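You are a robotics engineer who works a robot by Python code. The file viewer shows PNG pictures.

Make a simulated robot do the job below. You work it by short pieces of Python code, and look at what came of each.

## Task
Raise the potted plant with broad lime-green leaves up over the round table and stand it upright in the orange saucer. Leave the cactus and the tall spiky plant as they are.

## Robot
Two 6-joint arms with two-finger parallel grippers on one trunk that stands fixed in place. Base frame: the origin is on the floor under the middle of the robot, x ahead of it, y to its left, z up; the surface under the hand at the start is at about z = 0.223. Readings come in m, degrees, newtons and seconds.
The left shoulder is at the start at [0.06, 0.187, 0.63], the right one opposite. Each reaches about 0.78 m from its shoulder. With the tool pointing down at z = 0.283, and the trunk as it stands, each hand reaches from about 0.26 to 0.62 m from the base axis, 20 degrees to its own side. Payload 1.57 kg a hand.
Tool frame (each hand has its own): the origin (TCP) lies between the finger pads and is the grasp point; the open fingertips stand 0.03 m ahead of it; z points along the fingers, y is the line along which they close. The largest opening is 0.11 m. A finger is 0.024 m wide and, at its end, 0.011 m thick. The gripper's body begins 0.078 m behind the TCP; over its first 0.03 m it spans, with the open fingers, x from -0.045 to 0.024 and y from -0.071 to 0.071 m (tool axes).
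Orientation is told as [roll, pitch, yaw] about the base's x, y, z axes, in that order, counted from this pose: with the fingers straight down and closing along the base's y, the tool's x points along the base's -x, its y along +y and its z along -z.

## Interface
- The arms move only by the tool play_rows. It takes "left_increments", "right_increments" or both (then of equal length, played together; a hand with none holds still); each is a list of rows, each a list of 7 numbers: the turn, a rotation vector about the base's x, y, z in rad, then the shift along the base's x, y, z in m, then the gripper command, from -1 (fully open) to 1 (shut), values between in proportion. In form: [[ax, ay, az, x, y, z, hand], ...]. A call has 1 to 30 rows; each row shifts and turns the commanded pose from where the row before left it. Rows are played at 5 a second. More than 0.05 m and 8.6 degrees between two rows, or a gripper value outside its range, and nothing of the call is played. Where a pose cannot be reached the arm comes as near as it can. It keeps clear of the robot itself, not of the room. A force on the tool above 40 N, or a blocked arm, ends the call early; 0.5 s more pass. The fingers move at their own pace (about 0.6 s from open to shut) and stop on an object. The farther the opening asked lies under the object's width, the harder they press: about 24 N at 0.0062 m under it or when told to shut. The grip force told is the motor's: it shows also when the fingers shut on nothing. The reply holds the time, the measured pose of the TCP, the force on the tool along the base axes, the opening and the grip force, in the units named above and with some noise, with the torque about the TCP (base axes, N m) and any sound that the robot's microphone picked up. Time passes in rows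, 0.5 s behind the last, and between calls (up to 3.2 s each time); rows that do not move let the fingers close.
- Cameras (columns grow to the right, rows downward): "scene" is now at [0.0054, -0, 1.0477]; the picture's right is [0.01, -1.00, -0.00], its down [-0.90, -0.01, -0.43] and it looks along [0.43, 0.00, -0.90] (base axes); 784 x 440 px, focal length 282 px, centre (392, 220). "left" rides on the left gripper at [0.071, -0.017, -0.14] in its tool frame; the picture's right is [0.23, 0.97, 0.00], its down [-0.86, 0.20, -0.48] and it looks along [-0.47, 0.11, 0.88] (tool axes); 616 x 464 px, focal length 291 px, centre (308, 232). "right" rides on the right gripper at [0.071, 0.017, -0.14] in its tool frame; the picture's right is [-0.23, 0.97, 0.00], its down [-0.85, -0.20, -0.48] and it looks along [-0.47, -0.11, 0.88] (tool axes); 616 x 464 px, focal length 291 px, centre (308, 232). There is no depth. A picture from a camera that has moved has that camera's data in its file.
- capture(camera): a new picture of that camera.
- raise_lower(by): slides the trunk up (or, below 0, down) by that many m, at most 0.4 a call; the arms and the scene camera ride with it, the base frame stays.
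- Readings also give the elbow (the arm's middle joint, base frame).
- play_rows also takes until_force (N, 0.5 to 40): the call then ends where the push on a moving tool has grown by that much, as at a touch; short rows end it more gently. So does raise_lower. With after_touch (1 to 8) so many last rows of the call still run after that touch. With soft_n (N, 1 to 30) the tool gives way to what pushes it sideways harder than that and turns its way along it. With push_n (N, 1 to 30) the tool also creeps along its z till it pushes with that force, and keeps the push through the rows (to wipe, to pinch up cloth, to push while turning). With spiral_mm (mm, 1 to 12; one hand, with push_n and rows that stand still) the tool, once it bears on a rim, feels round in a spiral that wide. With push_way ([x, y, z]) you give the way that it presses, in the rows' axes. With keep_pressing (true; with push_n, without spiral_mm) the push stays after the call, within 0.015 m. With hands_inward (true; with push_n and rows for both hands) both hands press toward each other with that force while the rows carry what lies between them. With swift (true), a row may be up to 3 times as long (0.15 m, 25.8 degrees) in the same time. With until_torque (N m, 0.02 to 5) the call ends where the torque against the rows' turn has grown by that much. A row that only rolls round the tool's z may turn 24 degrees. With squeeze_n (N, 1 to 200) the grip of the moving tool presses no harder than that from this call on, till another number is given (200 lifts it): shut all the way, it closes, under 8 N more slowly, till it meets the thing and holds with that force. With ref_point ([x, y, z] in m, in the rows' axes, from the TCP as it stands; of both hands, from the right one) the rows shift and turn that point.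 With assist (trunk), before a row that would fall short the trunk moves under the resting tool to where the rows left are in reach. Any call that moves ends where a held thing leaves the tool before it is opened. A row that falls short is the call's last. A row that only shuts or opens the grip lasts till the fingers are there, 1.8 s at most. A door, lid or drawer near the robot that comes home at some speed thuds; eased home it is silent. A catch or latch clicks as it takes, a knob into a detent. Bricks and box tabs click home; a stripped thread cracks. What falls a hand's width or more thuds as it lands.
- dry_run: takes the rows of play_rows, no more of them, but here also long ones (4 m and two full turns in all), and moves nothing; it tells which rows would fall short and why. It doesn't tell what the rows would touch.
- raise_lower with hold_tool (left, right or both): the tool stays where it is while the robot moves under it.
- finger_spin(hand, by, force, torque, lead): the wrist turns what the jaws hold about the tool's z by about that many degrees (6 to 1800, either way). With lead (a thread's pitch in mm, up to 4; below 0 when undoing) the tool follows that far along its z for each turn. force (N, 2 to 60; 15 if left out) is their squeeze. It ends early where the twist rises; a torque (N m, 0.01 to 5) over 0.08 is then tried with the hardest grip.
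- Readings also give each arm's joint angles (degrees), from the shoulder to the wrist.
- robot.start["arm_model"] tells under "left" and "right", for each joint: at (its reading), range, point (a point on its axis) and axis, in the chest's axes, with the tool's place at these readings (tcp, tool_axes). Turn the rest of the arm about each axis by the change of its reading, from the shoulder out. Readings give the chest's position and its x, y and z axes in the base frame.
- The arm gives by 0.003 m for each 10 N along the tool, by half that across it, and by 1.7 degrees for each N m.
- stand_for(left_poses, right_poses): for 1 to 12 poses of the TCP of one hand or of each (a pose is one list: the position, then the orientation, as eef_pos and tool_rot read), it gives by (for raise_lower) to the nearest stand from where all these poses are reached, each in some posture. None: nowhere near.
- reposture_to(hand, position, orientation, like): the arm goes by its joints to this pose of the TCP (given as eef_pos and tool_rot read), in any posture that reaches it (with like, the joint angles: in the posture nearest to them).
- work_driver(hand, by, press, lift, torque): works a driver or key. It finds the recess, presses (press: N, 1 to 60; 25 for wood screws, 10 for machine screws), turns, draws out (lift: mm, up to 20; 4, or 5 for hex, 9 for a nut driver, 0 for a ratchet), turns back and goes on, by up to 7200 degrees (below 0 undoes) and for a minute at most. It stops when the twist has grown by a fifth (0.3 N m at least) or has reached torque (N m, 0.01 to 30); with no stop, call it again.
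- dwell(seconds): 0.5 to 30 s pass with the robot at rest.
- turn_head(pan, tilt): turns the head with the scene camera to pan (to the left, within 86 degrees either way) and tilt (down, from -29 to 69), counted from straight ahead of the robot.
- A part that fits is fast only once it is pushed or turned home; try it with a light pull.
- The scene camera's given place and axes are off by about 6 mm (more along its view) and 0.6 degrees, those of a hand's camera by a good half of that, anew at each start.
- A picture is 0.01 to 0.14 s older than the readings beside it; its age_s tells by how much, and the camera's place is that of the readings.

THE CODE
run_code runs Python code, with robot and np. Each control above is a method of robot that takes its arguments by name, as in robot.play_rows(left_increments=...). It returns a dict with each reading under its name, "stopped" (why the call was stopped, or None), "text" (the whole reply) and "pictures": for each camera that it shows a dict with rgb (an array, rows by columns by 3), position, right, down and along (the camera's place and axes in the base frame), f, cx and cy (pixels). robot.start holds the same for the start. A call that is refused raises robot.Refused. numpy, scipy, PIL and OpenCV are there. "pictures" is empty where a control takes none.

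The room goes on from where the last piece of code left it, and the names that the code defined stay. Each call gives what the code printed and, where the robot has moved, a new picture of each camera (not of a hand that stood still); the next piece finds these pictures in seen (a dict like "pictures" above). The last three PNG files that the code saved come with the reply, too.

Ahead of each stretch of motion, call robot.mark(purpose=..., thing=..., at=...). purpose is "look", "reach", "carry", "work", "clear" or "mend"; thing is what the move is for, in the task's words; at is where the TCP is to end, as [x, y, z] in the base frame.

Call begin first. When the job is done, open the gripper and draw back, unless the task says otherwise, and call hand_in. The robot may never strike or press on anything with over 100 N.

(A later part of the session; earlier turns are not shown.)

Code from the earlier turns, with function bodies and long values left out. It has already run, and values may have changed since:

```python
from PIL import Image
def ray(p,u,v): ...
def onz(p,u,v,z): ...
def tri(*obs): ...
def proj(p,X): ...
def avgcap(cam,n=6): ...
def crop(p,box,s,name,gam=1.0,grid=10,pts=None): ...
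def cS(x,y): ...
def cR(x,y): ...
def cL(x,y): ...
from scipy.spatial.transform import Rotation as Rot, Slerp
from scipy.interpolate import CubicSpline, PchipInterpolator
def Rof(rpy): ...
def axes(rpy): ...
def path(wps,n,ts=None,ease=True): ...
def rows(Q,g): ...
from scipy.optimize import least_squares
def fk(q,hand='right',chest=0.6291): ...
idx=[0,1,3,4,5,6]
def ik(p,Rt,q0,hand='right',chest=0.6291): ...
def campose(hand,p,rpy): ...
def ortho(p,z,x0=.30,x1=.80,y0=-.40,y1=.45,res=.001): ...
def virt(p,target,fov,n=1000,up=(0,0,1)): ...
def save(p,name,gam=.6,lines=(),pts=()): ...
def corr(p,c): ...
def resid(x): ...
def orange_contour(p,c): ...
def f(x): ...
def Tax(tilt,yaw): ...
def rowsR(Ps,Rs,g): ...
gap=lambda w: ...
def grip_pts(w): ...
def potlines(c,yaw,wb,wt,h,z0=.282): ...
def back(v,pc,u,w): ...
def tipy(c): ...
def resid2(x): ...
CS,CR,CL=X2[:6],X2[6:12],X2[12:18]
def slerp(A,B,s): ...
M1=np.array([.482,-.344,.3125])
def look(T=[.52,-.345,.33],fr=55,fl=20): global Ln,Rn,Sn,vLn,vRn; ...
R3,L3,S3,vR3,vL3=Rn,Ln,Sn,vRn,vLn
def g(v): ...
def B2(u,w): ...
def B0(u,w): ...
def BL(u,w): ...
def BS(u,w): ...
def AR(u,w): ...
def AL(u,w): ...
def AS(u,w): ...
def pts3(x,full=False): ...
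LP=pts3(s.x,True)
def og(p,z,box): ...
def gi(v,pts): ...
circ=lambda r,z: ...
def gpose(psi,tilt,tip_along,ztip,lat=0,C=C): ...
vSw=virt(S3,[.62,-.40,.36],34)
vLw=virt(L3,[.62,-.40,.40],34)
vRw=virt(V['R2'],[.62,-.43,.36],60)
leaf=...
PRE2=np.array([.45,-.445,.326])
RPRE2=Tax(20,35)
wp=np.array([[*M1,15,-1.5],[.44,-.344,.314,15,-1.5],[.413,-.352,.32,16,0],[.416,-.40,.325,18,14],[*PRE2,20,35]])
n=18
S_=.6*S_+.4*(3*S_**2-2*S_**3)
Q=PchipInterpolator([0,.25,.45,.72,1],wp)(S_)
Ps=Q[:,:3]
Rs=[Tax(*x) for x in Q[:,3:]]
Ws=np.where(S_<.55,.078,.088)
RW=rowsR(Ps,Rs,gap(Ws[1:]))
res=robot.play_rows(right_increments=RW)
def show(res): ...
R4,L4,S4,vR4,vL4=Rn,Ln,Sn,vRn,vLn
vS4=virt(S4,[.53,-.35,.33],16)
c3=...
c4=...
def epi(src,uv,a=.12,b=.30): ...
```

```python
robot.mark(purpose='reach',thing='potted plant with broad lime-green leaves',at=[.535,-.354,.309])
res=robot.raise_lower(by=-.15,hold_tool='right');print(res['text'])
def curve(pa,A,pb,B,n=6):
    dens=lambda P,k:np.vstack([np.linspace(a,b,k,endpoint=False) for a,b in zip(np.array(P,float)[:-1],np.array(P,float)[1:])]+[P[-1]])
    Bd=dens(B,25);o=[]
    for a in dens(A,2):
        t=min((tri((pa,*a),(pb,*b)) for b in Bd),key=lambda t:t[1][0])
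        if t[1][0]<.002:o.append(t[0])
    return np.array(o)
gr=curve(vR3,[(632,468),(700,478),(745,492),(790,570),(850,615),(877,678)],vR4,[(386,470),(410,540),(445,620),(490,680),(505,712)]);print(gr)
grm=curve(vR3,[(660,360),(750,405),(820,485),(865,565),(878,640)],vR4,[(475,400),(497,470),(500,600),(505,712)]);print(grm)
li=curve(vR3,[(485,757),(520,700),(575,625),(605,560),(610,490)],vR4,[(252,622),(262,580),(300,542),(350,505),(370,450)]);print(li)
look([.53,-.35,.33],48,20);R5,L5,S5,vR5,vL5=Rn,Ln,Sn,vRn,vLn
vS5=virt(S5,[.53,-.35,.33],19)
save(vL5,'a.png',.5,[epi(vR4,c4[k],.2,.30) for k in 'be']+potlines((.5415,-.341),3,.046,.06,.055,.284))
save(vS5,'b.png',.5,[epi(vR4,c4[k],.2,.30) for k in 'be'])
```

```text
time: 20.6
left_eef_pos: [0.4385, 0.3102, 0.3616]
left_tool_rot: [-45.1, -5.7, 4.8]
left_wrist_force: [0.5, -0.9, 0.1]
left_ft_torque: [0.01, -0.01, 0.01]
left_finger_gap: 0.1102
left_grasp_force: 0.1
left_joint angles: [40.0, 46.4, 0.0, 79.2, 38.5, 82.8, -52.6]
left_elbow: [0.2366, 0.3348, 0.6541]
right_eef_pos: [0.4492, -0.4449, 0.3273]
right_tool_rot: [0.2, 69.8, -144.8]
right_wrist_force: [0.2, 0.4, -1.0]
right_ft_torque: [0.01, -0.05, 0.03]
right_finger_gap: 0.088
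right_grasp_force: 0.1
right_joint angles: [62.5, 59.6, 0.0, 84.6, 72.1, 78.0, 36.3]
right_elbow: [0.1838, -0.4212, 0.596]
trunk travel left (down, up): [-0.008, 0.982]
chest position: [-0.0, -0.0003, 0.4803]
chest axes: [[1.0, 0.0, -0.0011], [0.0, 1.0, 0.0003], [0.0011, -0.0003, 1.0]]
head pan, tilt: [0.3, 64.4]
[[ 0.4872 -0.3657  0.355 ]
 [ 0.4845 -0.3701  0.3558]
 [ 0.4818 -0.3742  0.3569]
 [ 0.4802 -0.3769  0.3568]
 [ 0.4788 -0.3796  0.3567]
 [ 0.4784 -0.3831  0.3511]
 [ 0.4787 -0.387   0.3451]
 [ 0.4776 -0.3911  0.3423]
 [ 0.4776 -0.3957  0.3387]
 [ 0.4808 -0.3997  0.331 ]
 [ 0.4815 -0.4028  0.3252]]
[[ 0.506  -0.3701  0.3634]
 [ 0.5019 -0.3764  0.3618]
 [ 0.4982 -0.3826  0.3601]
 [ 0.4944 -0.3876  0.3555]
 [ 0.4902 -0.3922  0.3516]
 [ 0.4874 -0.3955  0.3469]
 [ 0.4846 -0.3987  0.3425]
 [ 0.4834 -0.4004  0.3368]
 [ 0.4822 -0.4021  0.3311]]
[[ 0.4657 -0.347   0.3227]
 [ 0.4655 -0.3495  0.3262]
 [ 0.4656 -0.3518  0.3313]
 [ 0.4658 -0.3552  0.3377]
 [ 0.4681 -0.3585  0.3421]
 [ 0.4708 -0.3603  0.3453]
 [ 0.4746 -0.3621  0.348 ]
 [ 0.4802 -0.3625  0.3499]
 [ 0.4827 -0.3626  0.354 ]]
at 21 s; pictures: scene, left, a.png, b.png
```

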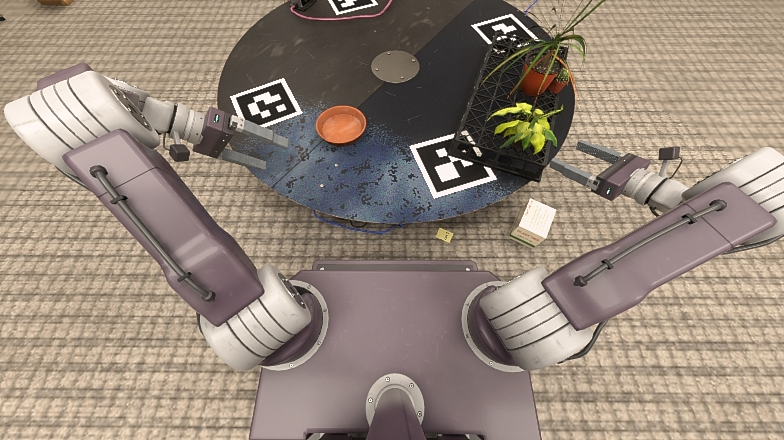

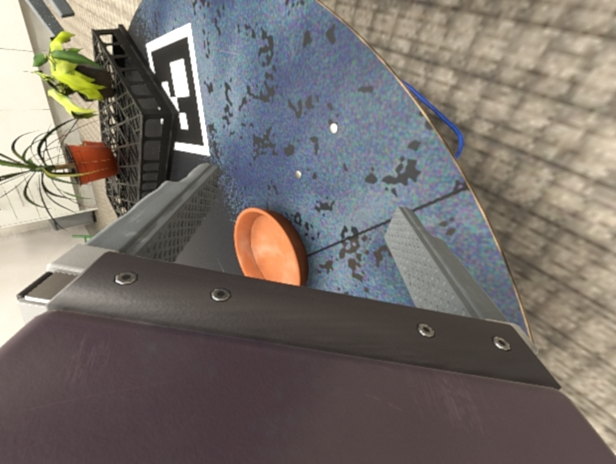

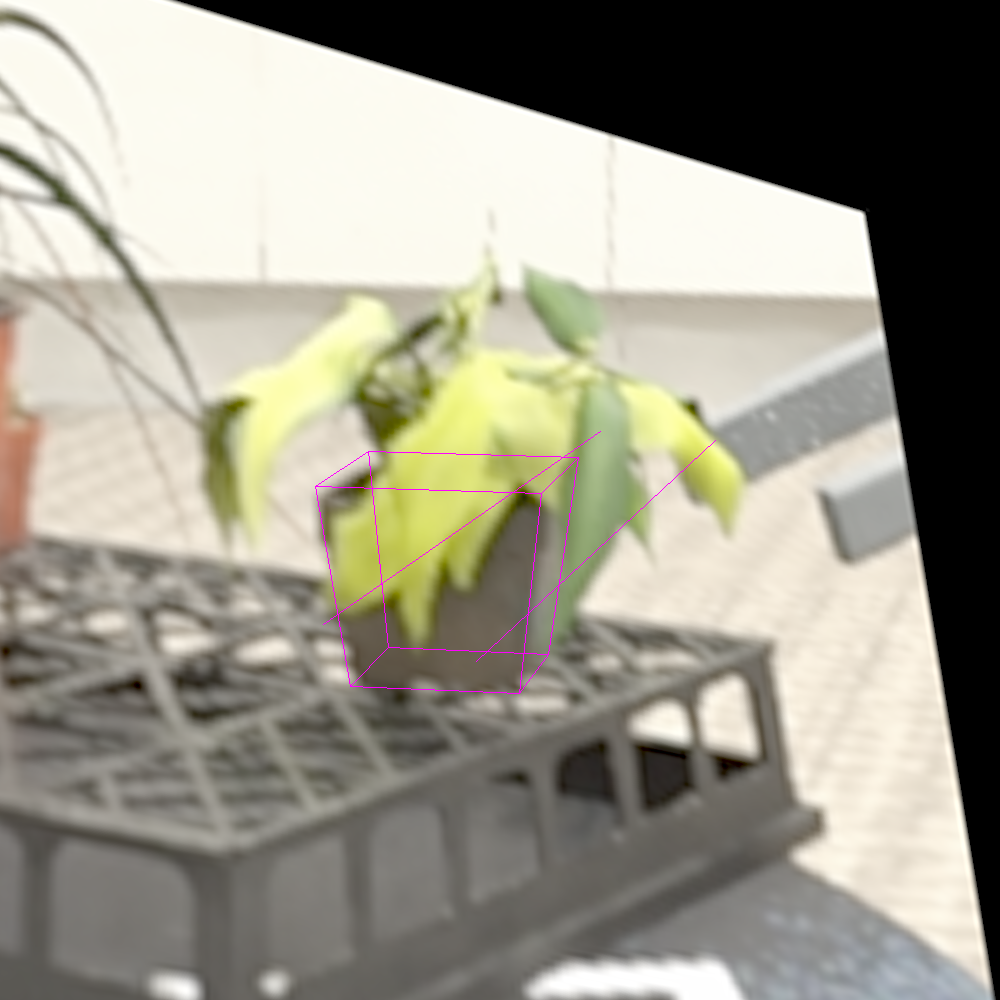

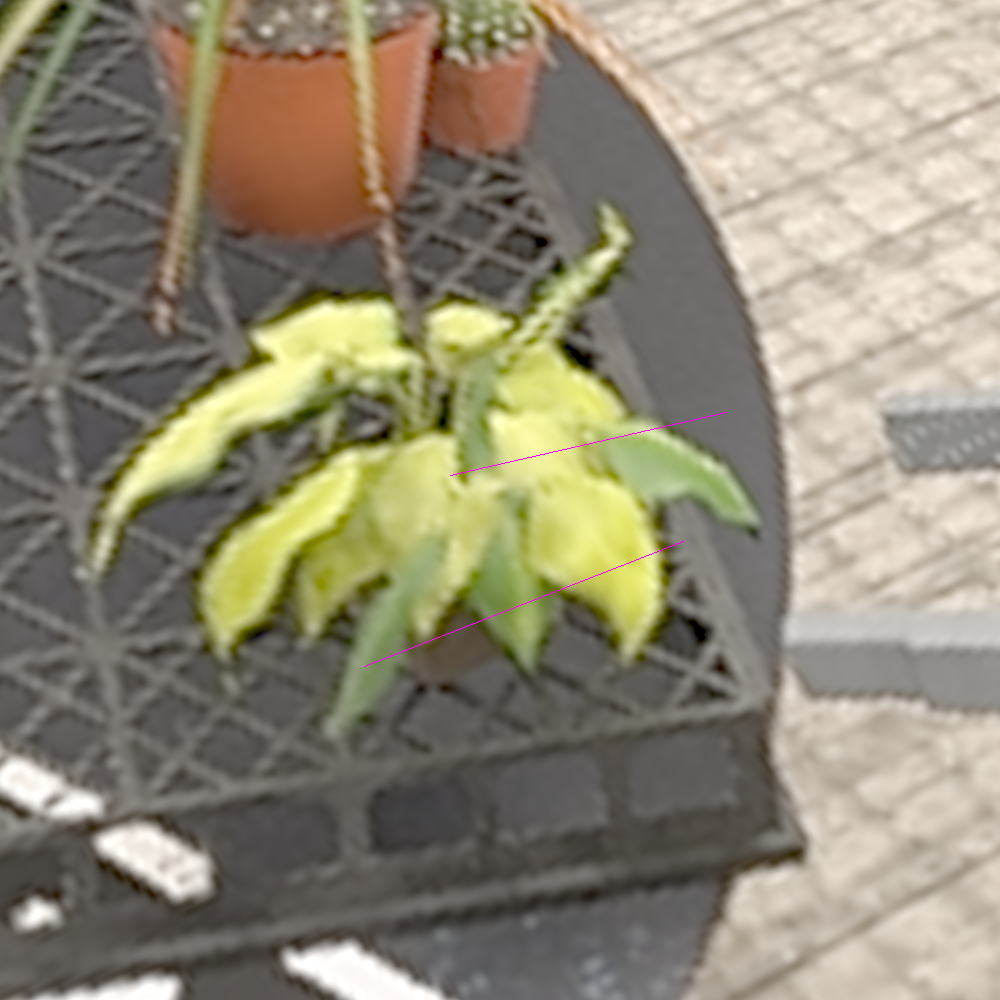

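```python
seg=lambda a,b,k=4:np.linspace(a,b,k)
LV={'gr':np.vstack([gr,grm]),'lime':li,'gm':np.vstack([seg([.48,-.326,.318],[.485,-.34,.333]),seg([.48,-.326,.318],[.495,-.313,.335])]),
 'b':seg([.493,-.345,.327],[.497,-.352,.34]),'lowr':np.vstack([seg([.504,-.381,.311],[.50,-.364,.326]),seg([.504,-.381,.311],[.51,-.385,.325])]),
 'd':np.array([[.52,-.39,.33],[.532,-.392,.348]]),'e':np.vstack([seg([.551,-.395,.313],[.556,-.393,.332]),[[.56,-.39,.334]]]),'yl':np.array([[.498,-.303,.327]])}
def potpts():
    o=[];R=Rot.from_euler('z',3,degrees=True).as_matrix()
    for z in np.linspace(0,.05,11):
        a=.0225+z*.125;r=.006
        for k,(sx,sy) in enumerate(((1,1),(-1,1),(-1,-1),(1,-1))):
            for t in np.linspace(0,90,7)+90*k:
                o.append(R@[sx*(a-r)+r*np.cos(np.radians(t)),sy*(a-r)+r*np.sin(np.radians(t)),z]+[.5415,-.3405,.284])
    return np.array(o)
LV['pot']=potpts();C=np.array([.5415,-.3405])
def sdf(X,P,R,w):
    Y=(X-P)@R;Y[:,1]=np.abs(Y[:,1]);o=[]
    for lo,hi in (([-.012,w/2,-.003],[.012,w/2+.011,.03]),([-.012,w/2,-.078],[.012,w/2+.019,.0]),([-.045,-.071,-.12],[.024,.071,-.078])):
        d=np.maximum(np.array(lo)-Y,Y-np.array(hi));o.append(np.linalg.norm(np.maximum(d,0),axis=1)+np.minimum(d.max(1),0))
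    return np.min(o)
def rep(P,R,w): return ' '.join(f'{k}:{1000*sdf(X.copy(),P,R,w):.0f}' for k,X in LV.items())
for psi in (54,58,60,62,64):
    P,R=gpose(psi,19,.013,.299,C=C)
    w=next(w for w in np.arange(.08,.05,-.0005) if sdf(LV['pot'].copy(),P,R,w)<0)
    print(psi,round(w,4),rep(P,R,w),ik(P,R,[45,80,0,45,65,90,50],chest=.4803)[0][idx].round())
# path in (psi,tilt,along,ztip,lat)
def inv(P,R,psi):
    tip=P+.03*R[:,2];u=np.array([np.cos(np.radians(psi)),np.sin(np.radians(psi))]);v=np.array([-u[1],u[0]]);return (tip[:2]-C)@u,tip[2],(tip[:2]-C)@v
a0=inv(PRE2,RPRE2,35);print(a0)
WP=np.array([[35,20,*a0],[46,19,-.075,.305,-.018],[54,19,-.04,.301,-.009],[58,19,-.012,.2995,-.006],[61,19,.013,.299,-.005]])
fW=PchipInterpolator([0,.25,.5,.75,1],WP)
for s in np.linspace(0,1,13):
    P,R=gpose(*fW(s),C=C);q,e=ik(P,R,[45,80,0,45,65,90,50],chest=.4803);print(round(s,2),P.round(3),rep(P,R,.088),q[3].round(),round(e,3))
save(vR5,'a.png',.45,[np.vstack([LV['pot'][28*i:28*i+28],LV['pot'][28*i]]) for i in (0,3,6)])
```

```text
54 0.0685 gr:5 lime:2 gm:1 b:-0 lowr:14 d:19 e:-6 yl:17 pot:-0 [46. 72. 62. 69. 84. 46.]
58 0.068 gr:6 lime:5 gm:3 b:1 lowr:11 d:21 e:-4 yl:18 pot:-0 [46. 76. 52. 67. 89. 50.]
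60 0.068 gr:4 lime:7 gm:3 b:1 lowr:10 d:22 e:-4 yl:18 pot:-0 [46. 79. 46. 66. 91. 52.]
62 0.0685 gr:2 lime:8 gm:4 b:2 lowr:9 d:23 e:-2 yl:18 pot:-0 [45. 82. 39. 65. 94. 55.]
64 0.0685 gr:1 lime:10 gm:5 b:2 lowr:7 d:24 e:-1 yl:18 pot:-0 [45. 86. 29. 64. 98. 60.]
(np.float64(-0.10670037102754978), np.float64(0.31573939570022996), np.float64(-0.03311914470207892))
0.0 [ 0.45  -0.445  0.326] gr:29 lime:35 gm:58 b:60 lowr:55 d:69 e:85 yl:95 pot:68 84.0 0.0
0.08 [ 0.462 -0.44   0.321] gr:26 lime:30 gm:51 b:52 lowr:45 d:61 e:70 yl:87 pot:60 77.0 0.0
0.17 [ 0.473 -0.434  0.317] gr:26 lime:25 gm:44 b:44 lowr:36 d:56 e:56 yl:80 pot:51 70.0 0.0
0.25 [ 0.483 -0.427  0.315] gr:25 lime:19 gm:36 b:36 lowr:29 d:50 e:42 yl:72 pot:44 64.0 0.0
0.33 [ 0.492 -0.419  0.313] gr:23 lime:16 gm:29 b:27 lowr:22 d:46 e:29 yl:63 pot:36 59.0 0.0
0.42 [ 0.501 -0.41   0.312] gr:21 lime:14 gm:22 b:19 lowr:20 d:44 e:17 yl:53 pot:30 53.0 0.0
0.5 [ 0.509 -0.401  0.311] gr:19 lime:13 gm:16 b:15 lowr:19 d:43 e:13 yl:45 pot:28 49.0 0.0
0.58 [ 0.515 -0.393  0.31 ] gr:17 lime:7 gm:13 b:13 lowr:17 d:41 e:12 yl:37 pot:26 47.0 0.0
0.67 [ 0.52  -0.385  0.31 ] gr:15 lime:4 gm:11 b:11 lowr:16 d:39 e:12 yl:30 pot:19 45.0 0.0
0.75 [ 0.525 -0.378  0.309] gr:13 lime:3 gm:10 b:8 lowr:16 d:38 e:12 yl:25 pot:11 43.0 0.0
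0.83 [ 0.53  -0.371  0.309] gr:11 lime:3 gm:6 b:6 lowr:15 d:37 e:11 yl:20 pot:6 41.0 0.0
0.92 [ 0.534 -0.363  0.309] gr:9 lime:3 gm:2 b:4 lowr:15 d:36 e:12 yl:18 pot:5 40.0 0.0
1.0 [ 0.538 -0.356  0.309] gr:7 lime:3 gm:-0 b:1 lowr:14 d:33 e:10 yl:15 pot:5 38.0 0.0
at 21 s; pictures: a.png
```

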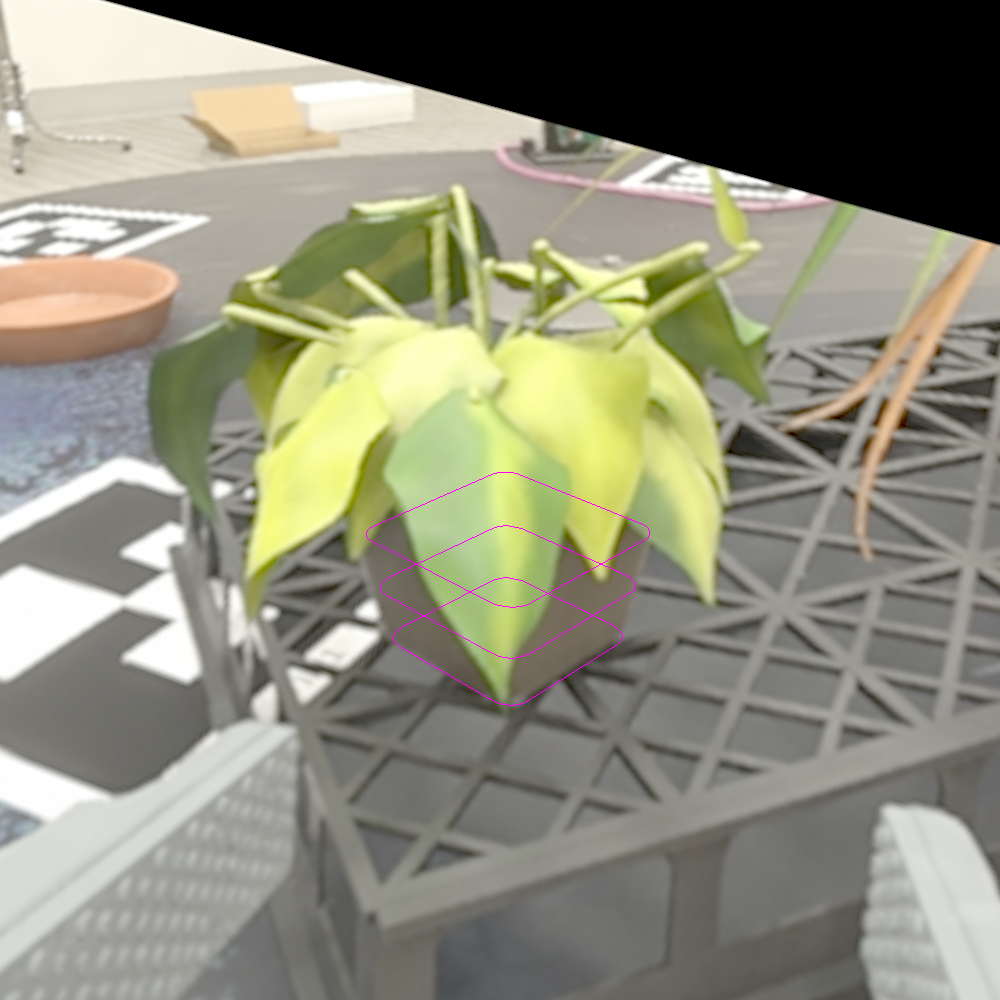

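```python
WP[2,4]=-.011;WP[3,4]=-.008
fW=PchipInterpolator([0,.25,.5,.75,1],WP)
u=np.linspace(0,1,10);u=.5*u+.5*(3*u**2-2*u**3)
PR=[gpose(*fW(s),C=C) for s in .56*u];Ps=np.array([p for p,_ in PR]);Rs=[r for _,r in PR]
RW=rowsR(Ps,Rs,gap(.088));d=robot.dry_run(right_increments=RW)['text'];print(d)
if 'every row' in d:
    res=robot.play_rows(right_increments=RW);show(res);print(Ps[-1],fW(.56));CMD=(Ps[-1],Rs[-1])
    look([.53,-.35,.33],55,20);R6,L6,S6,vR6,vL6=Rn,Ln,Sn,vRn,vLn
    rings=[np.vstack([LV['pot'][28*i:28*i+28],LV['pot'][28*i]]) for i in (0,6)]
    save(vR6,'a.png',.45,rings+[epi(vR4,c4[k],.21,.28) for k in 'bef']+[epi(vR3,c3['low r'],.15,.2)])
    save(vL6,'b.png',.5)
```

```text
every row is in reach
None
time: 22.9
right_eef_pos: [0.5145, -0.396, 0.3108]
right_tool_rot: [0.0, 70.7, -124.7]
right_wrist_force: [-1.4, -0.5, -0.8]
right_ft_torque: [-0.03, -0.01, 0.02]
right_finger_gap: 0.088
right_grasp_force: 0.1
right_joint angles: [50.9, 77.5, 0.0, 47.4, 65.0, 91.4, 51.9]
chest position: [0.0002, -0.0003, 0.4803]
[ 0.5149 -0.3965  0.3103] [55.1698 19.     -0.0328  0.3005 -0.0101]
at 23 s; pictures: scene, right, a.png, b.png
```

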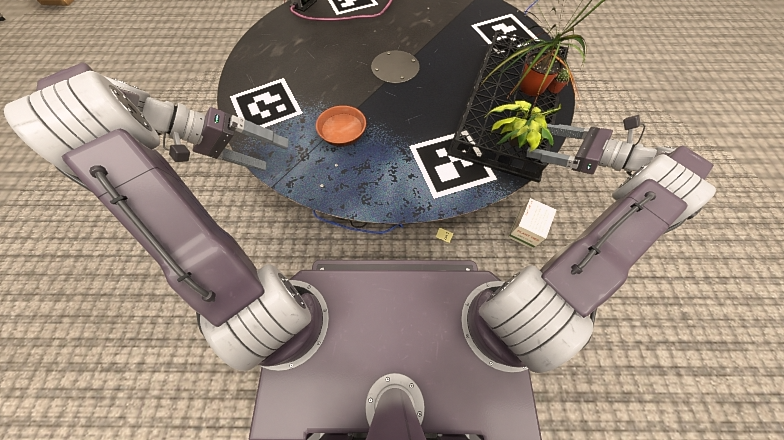

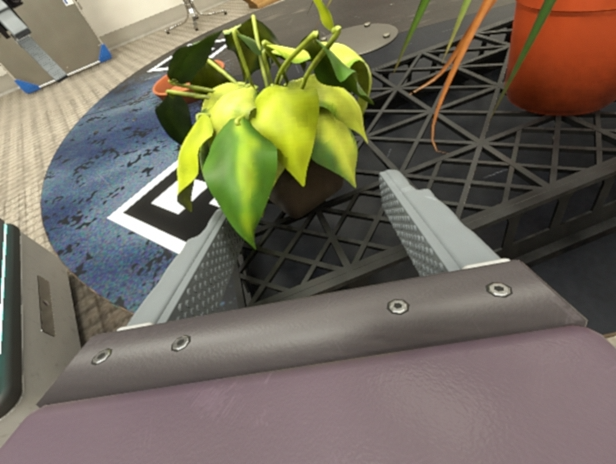

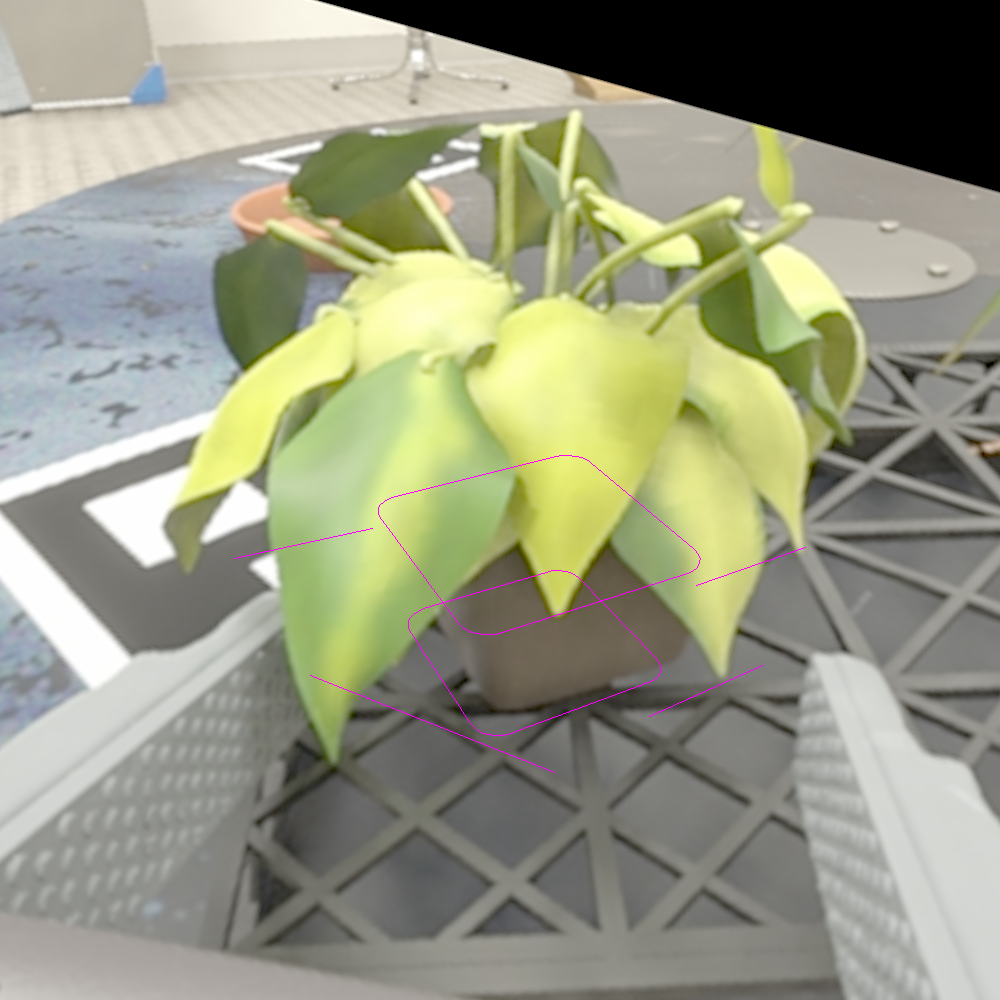

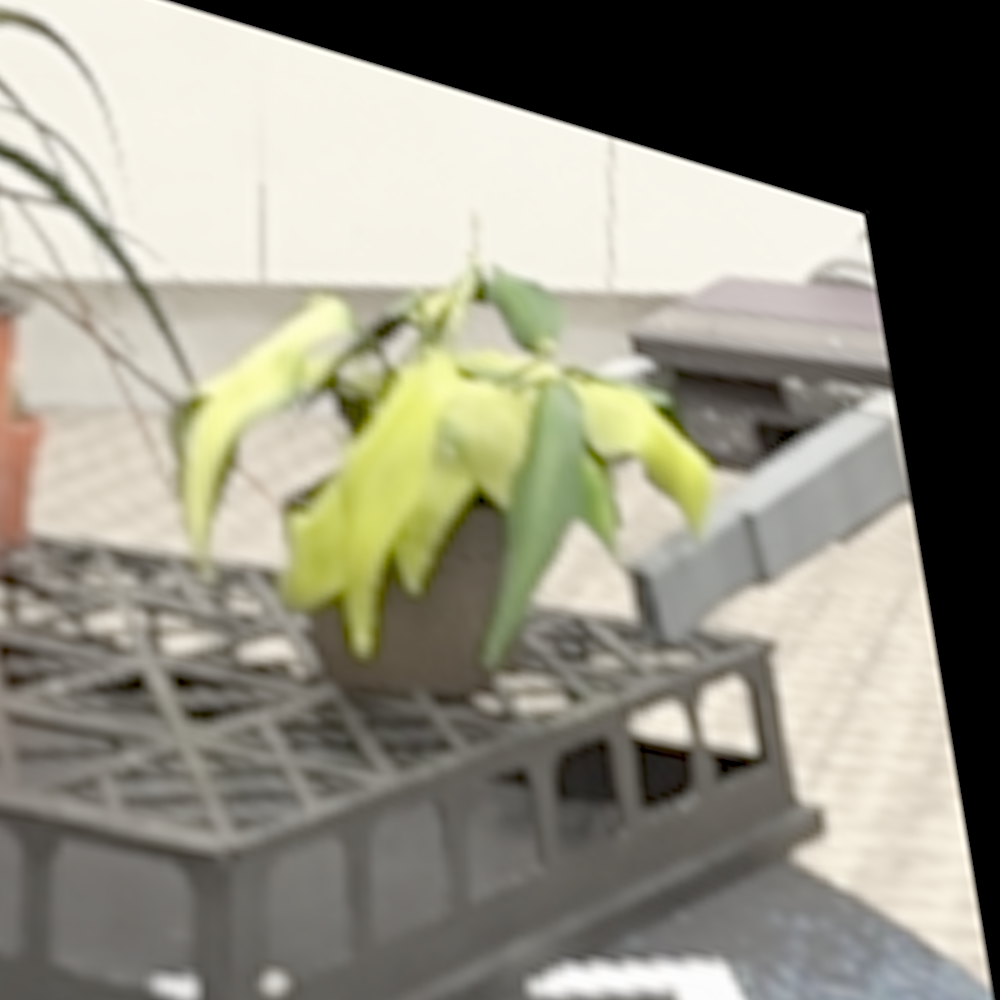

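```python
def A4(u,w): return (vR4,u,w)
def A3(u,w): return (vR3,u,w)
def A5(u,w): return (vL5,u,w)
def AS5(u,w): return (vS5,u,w)
vS6=virt(S6,[.53,-.35,.33],19)
K={'lime':([A4(252,622),A3(485,757),A5(730,535),AS5(627,663)],[(vR6,188,573),(vL6,700,535)]),
'gr':([A4(505,712),A3(877,678),AS5(760,532)],[(vR6,333,767)]),
'gm':([A3(360,695),A5(655,555),AS5(533,675)],[(vL6,622,560)]),
'gl':([A4(213,520),A3(80,648),AS5(332,738)],[(vL6,488,670)]),
'glbase':([A4(226,310),A3(190,335)],[(vR6,270,228)]),
'stalk':([A4(703,247),A3(790,125)],[(vR6,735,205)]),
'stalk2':([A4(755,245),A3(835,120)],[(vR6,803,210)]),
'd':([A4(600,578),A3(750,510)],[(vR6,560,618)]),
'e':([A4(712,603)],[(vR6,724,680)]),
'f':([A4(728,503)],[(vR6,800,550)]),
'dark':([A4(768,400),A3(752,295)],[(vR6,848,443)]),
'grbase':([A4(476,395),A3(650,346)],[(vR6,430,360)]),
'long':([A5(253,555),AS5(97,580)],[(vL6,205,575)]),
'leaf2':([A5(417,648),AS5(235,690)],[(vL6,362,660)]),
'lowl':([A5(463,592),A3(174,528),AS5(310,640)],[(vL6,413,597)]),
'up':([A5(525,262),A3(505,122)],[(vL6,490,263)]),
}
c1=np.array([.5415,-.3405,.284])
def fit2(x,full=False,K=K):
    R=Rot.from_rotvec(x[3:]).as_matrix();out={};o=[]
    for k,(bef,aft) in K.items():
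        rs=[ray(*b) for b in bef]+[(lambda O_,d:(R.T@(O_-c1-x[:3])+c1,R.T@d))(*ray(*a)) for a in aft]
        rs=[(O_,np.eye(3)-np.outer(d,d),1/np.linalg.norm(O_-c1)) for O_,d in rs]
        X=np.linalg.solve(sum(w*w*M for _,M,w in rs),sum(w*w*M@O_ for O_,M,w in rs))
        e=np.concatenate([w*290*M@(X-O_) for O_,M,w in rs]);o+=list(e);out[k]=(X,np.abs(e).max())
    return out if full else np.array(o)
s=least_squares(fit2,[.008,.005,0,0,0,-.1],loss='soft_l1',x_scale=[.001]*3+[.01]*3);X6=s.x;print(X6[:3],np.degrees(X6[3:]))
KP=fit2(X6,True)
for k,(X,e) in KP.items(): print(k,(X-c1).round(4),round(e,1))
R6p=Rot.from_rotvec(X6[3:]).as_matrix()
import matplotlib; matplotlib.use('Agg')
```

```text
[ 0.007  -0.0002 -0.0005] [-1.3474  0.6968 -4.5549]
lime [-0.0758 -0.0065  0.0385] 1.2
gr [-0.0596 -0.0628  0.0406] 0.7
gm [-0.0617  0.0139  0.0346] 1.1
gl [-0.0414  0.0698  0.0225] 1.0
glbase [-0.0498  0.036   0.0874] 0.7
stalk [ 0.0001 -0.051   0.1077] 0.9
stalk2 [ 0.0045 -0.0591  0.1084] 1.3
d [-0.0213 -0.0491  0.046 ] 0.4
e [ 0.0038 -0.0584  0.0342] 0.2
f [ 0.0247 -0.0455  0.0463] 0.2
dark [ 0.0237 -0.053   0.0713] 1.6
grbase [-0.035  -0.0278  0.082 ] 0.7
long [0.0205 0.101  0.0489] 0.6
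leaf2 [-0.0129  0.0797  0.0238] 0.4
lowl [-0.0187  0.059   0.0352] 0.3
up [-0.0193 -0.0051  0.1104] 0.4
Traceback (most recent call last):
  File "code28", line 37, in <module>
    import matplotlib; matplotlib.use('Agg')
    ^^^^^^^^^^^^^^^^^
ModuleNotFoundError: No module named 'matplotlib'
at 23 s; pictures: none, as the robot has not moved
```

```python
def boxlines(lo,hi):
    c=np.array([[x,y,z] for x in (lo[0],hi[0]) for y in (lo[1],hi[1]) for z in (lo[2],hi[2])])
    return [c[[i,j]] for i in range(8) for j in range(i) if bin(i^j).count('1')==1]
def fingerlines(P,R,w):
    Ls=[]
    for sg in (-1,1):
        Ls+=boxlines([-.012,sg*w/2,0],[.012,sg*(w/2+.011),.03])+boxlines([-.012,sg*w/2,-.06],[.012,sg*(w/2+.019),0])
    return [L@R.T+P for L in Ls]
Pn=np.array(res['right_eef_pos']);An=axes(res['right_tool_rot'])
FL=fingerlines(Pn,An,.088);FLm=[(L-c1-X6[:3])@R6p+c1 for L in FL]
save(vR4,'t1.png',.45,FLm);save(vR3,'t2.png',.45,FLm);save(vL5,'t3.png',.5,FLm);save(vS5,'t4.png',.5,FLm)
im=[np.array(Image.open(f't{i}.png'))[250:850,200:900] for i in (1,2,3,4)]
save(vR6,'t1.png',.45,FL);save(vL6,'t2.png',.5,FL);save(vS6,'t3.png',.5,FL)
im2=[np.array(Image.open(f't{i}.png')) for i in (1,2,3)]
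Image.fromarray(np.vstack([np.hstack(im[:2]),np.hstack(im[2:])])).save('a.png')
Image.fromarray(np.hstack([im2[1][200:850,300:],im2[2][200:850,300:]])).save('b.png')
Image.fromarray(im2[0]).save('c.png')
print(R6['position'],corr(seen['right'],CR)['position'])
```

```text
[ 0.4686 -0.4908  0.4244] [ 0.4686 -0.4908  0.4244]
at 23 s; pictures: a.png, b.png, c.png
```

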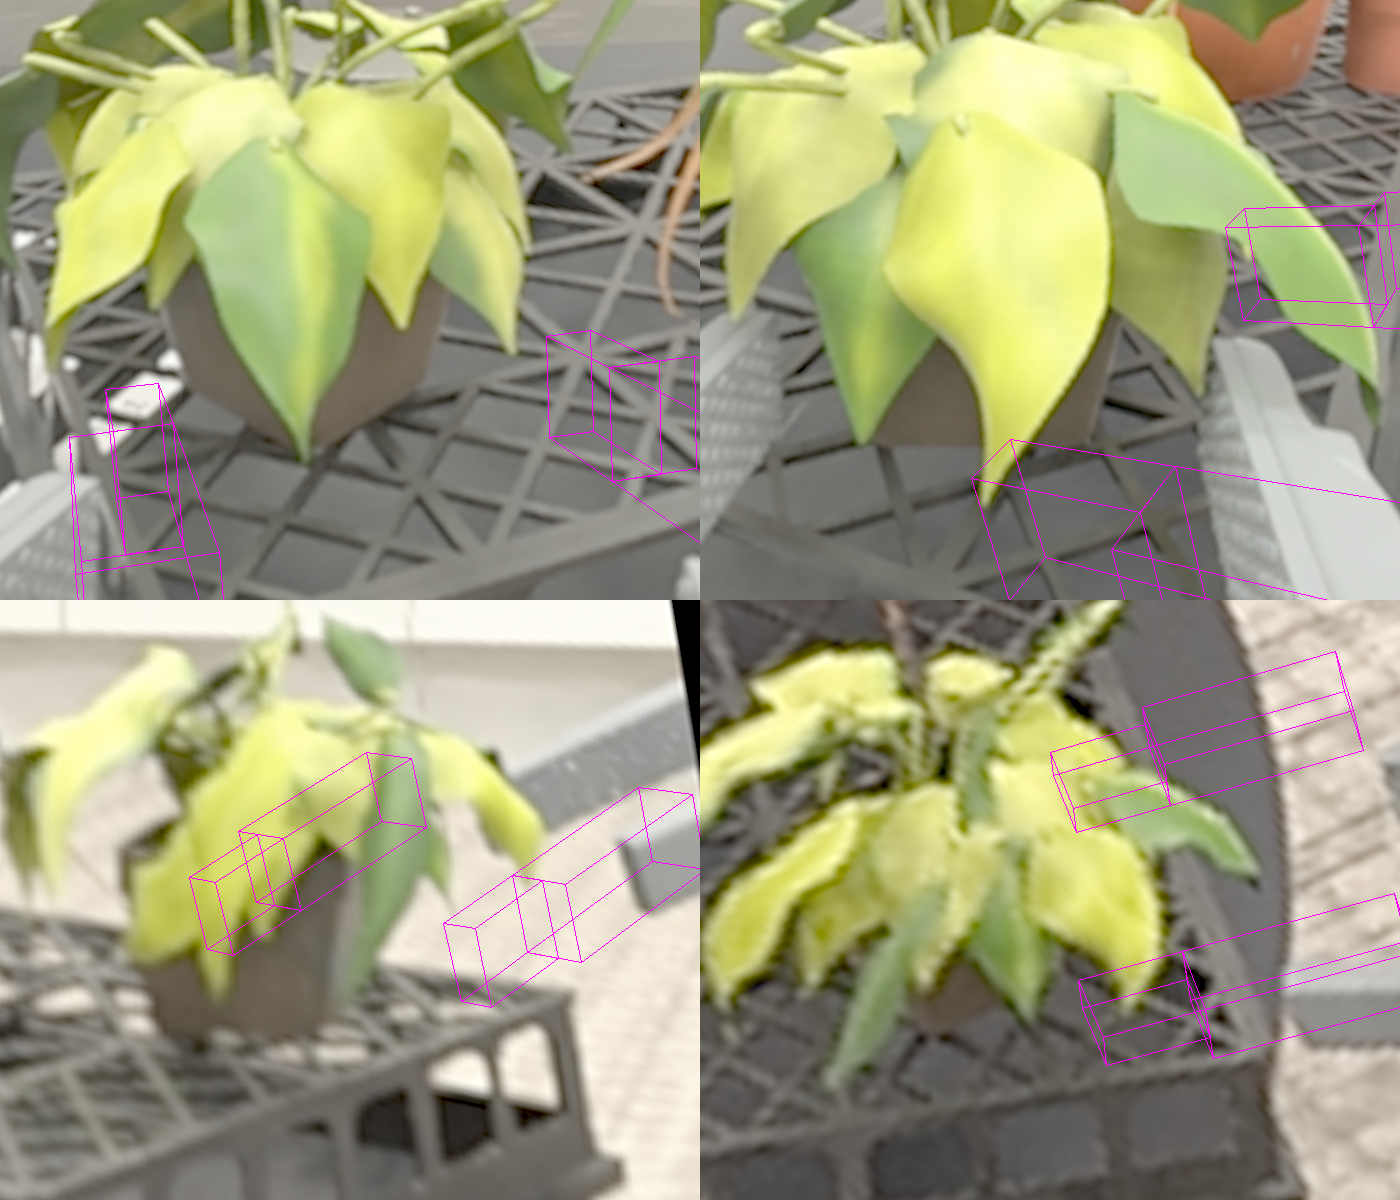

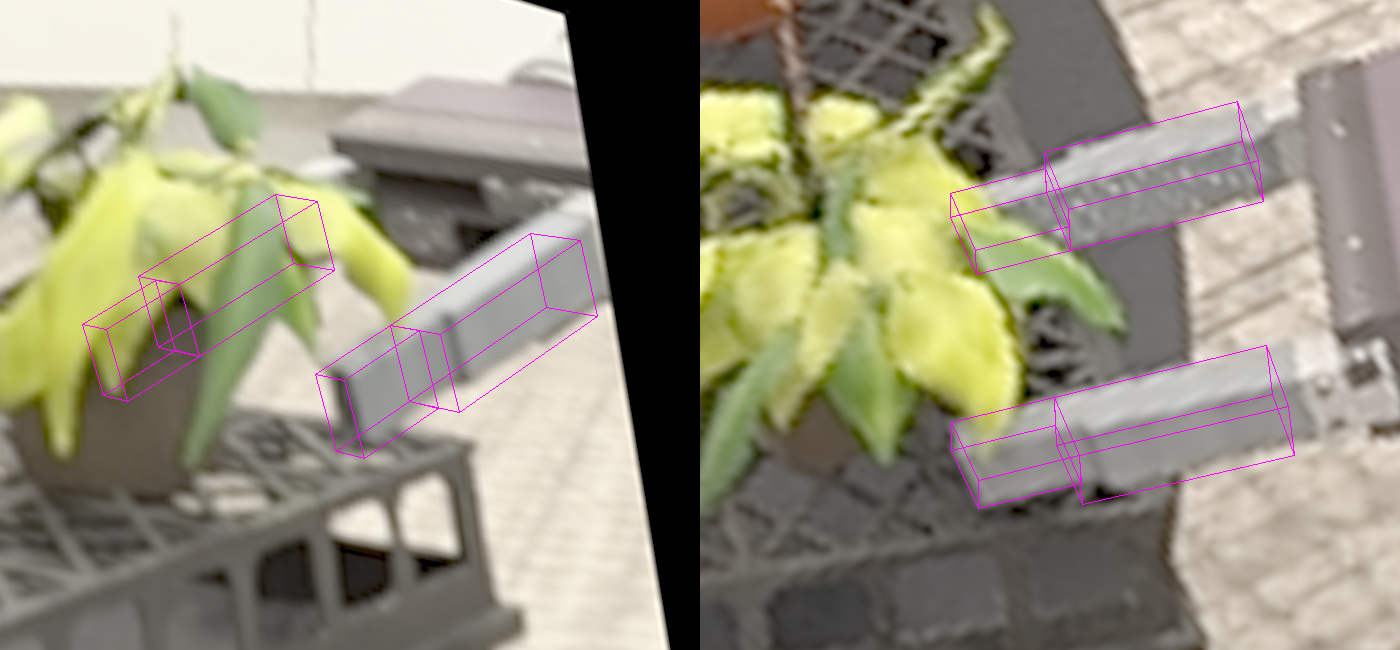

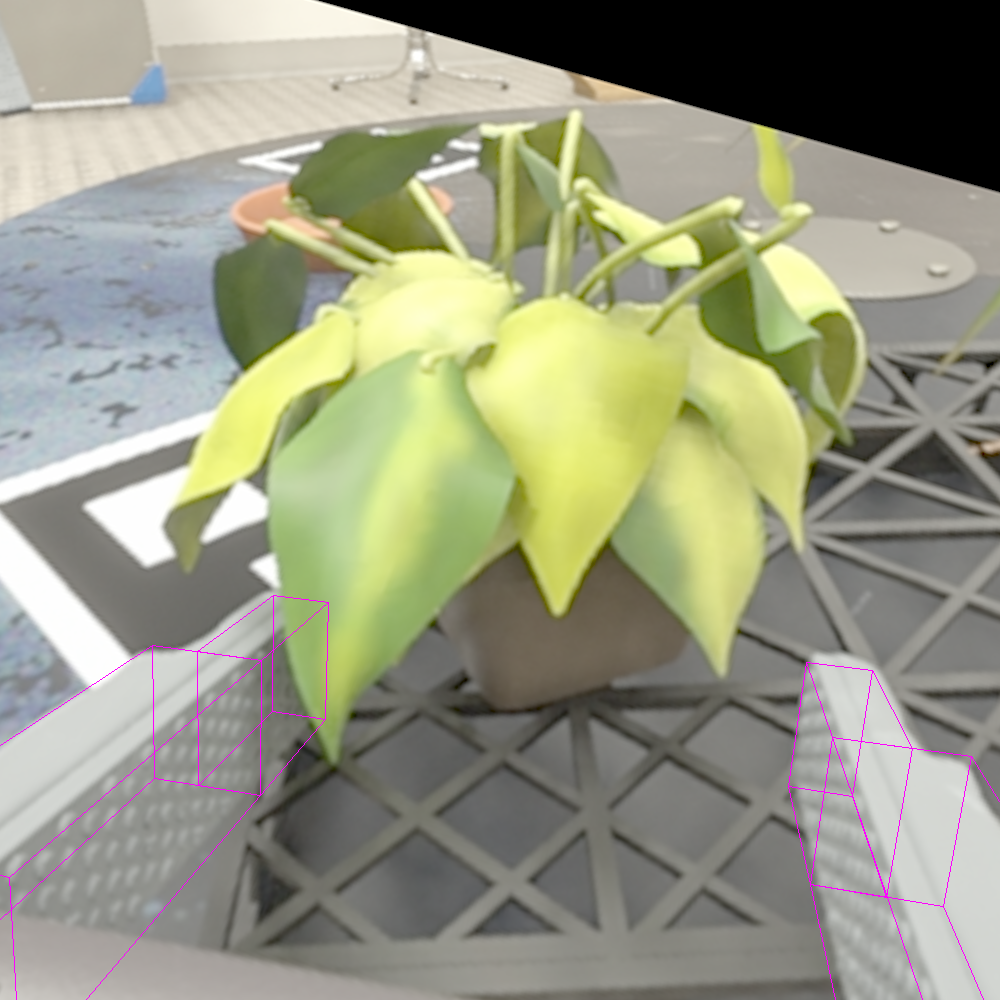

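```python
LV['e']=np.vstack([seg(KP['e'][0],c1+[.008,-.054,.052]),[KP['f'][0]]])
LV['limebox']=seg(c1+[-.076,.01,.038],c1+[-.074,-.026,.038],6)
LV['bridge']=seg(KP['lime'][0],KP['gr'][0],10)
LV['pot']=LV['pot']+[-.0005,.0006,0]
LV0={k:v.copy() for k,v in LV.items()}
def setplant(x):
    global LV,C
    R=Rot.from_rotvec([0,0,x[5]]).as_matrix();t=np.r_[x[0]+x[4]*.04,x[1]-x[3]*.04,0]
    LV={k:(v-c1)@R.T+c1+t for k,v in LV0.items()};C=LV['pot'].mean(0)[:2];print('centre',C)
setplant(X6)
rings=lambda:[np.vstack([LV['pot'][28*i:28*i+28],LV['pot'][28*i]]) for i in (0,5)]
save(vR6,'a.png',.45,rings());save(vL6,'b.png',.45,rings())
for psi in (50,53,55,57):
  for t in (4,6.5):
    P,R=gpose(psi,t,.013,.2985,C=C)
    w=next(w for w in np.arange(.08,.05,-.0005) if sdf(LV['pot'].copy(),P,R,w)<0)
    q,e=ik(P,R,[45,80,0,45,65,90,50],chest=.4803)
    print(psi,t,round(w,4),rep(P,R,w),q[idx].round(),round(e,3),'body-crate',[round(float(-((P+R@[-.03,y,-.078])[:2]-[.459,-.3965])@[.334,.943]),3) for y in (0,.05,.071)])
print(inv(*CMD,55.17))
crop(S6,(540,100,680,200),8,'c.png',.6)
```

```text
centre [ 0.5485 -0.3391]
50 4 0.067 gr:8 lime:9 gm:7 b:13 lowr:18 d:26 e:4 yl:20 pot:-0 limebox:6 bridge:7 [47. 82. 58. 82. 92. 40.] 0.0 body-crate [0.007, 0.024, 0.032]
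50 6.5 0.067 gr:7 lime:7 gm:6 b:11 lowr:17 d:25 e:1 yl:20 pot:-0 limebox:3 bridge:4 [47. 80. 60. 80. 90. 40.] 0.0 body-crate [0.008, 0.025, 0.032]
53 4 0.0665 gr:8 lime:11 gm:8 b:13 lowr:16 d:28 e:3 yl:20 pot:-0 limebox:6 bridge:7 [47. 85. 50. 80. 94. 44.] 0.0 body-crate [0.008, 0.023, 0.03]
53 6.5 0.0665 gr:8 lime:9 gm:8 b:11 lowr:15 d:27 e:1 yl:20 pot:-0 limebox:3 bridge:4 [47. 83. 52. 78. 92. 44.] 0.0 body-crate [0.009, 0.024, 0.031]
55 4 0.066 gr:9 lime:12 gm:9 b:14 lowr:15 d:30 e:3 yl:20 pot:-0 limebox:6 bridge:7 [47. 88. 43. 79. 96. 48.] 0.0 body-crate [0.009, 0.023, 0.028]
55 6.5 0.066 gr:8 lime:11 gm:9 b:12 lowr:13 d:28 e:1 yl:20 pot:-0 limebox:3 bridge:4 [47. 85. 46. 77. 94. 47.] 0.0 body-crate [0.01, 0.024, 0.029]
57 4 0.0655 gr:10 lime:14 gm:10 b:14 lowr:14 d:31 e:3 yl:20 pot:-0 limebox:6 bridge:8 [47. 92. 35. 78. 99. 52.] 0.0 body-crate [0.01, 0.022, 0.027]
57 6.5 0.0655 gr:9 lime:13 gm:9 b:12 lowr:12 d:30 e:1 yl:20 pot:-0 limebox:3 bridge:4 [47. 88. 39. 76. 97. 51.] 0.0 body-crate [0.011, 0.023, 0.028]
(np.float64(-0.037916136972566857), np.float64(0.30051265163636365), np.float64(-0.005145240260896273))
at 23 s; pictures: a.png, b.png, c.png
```

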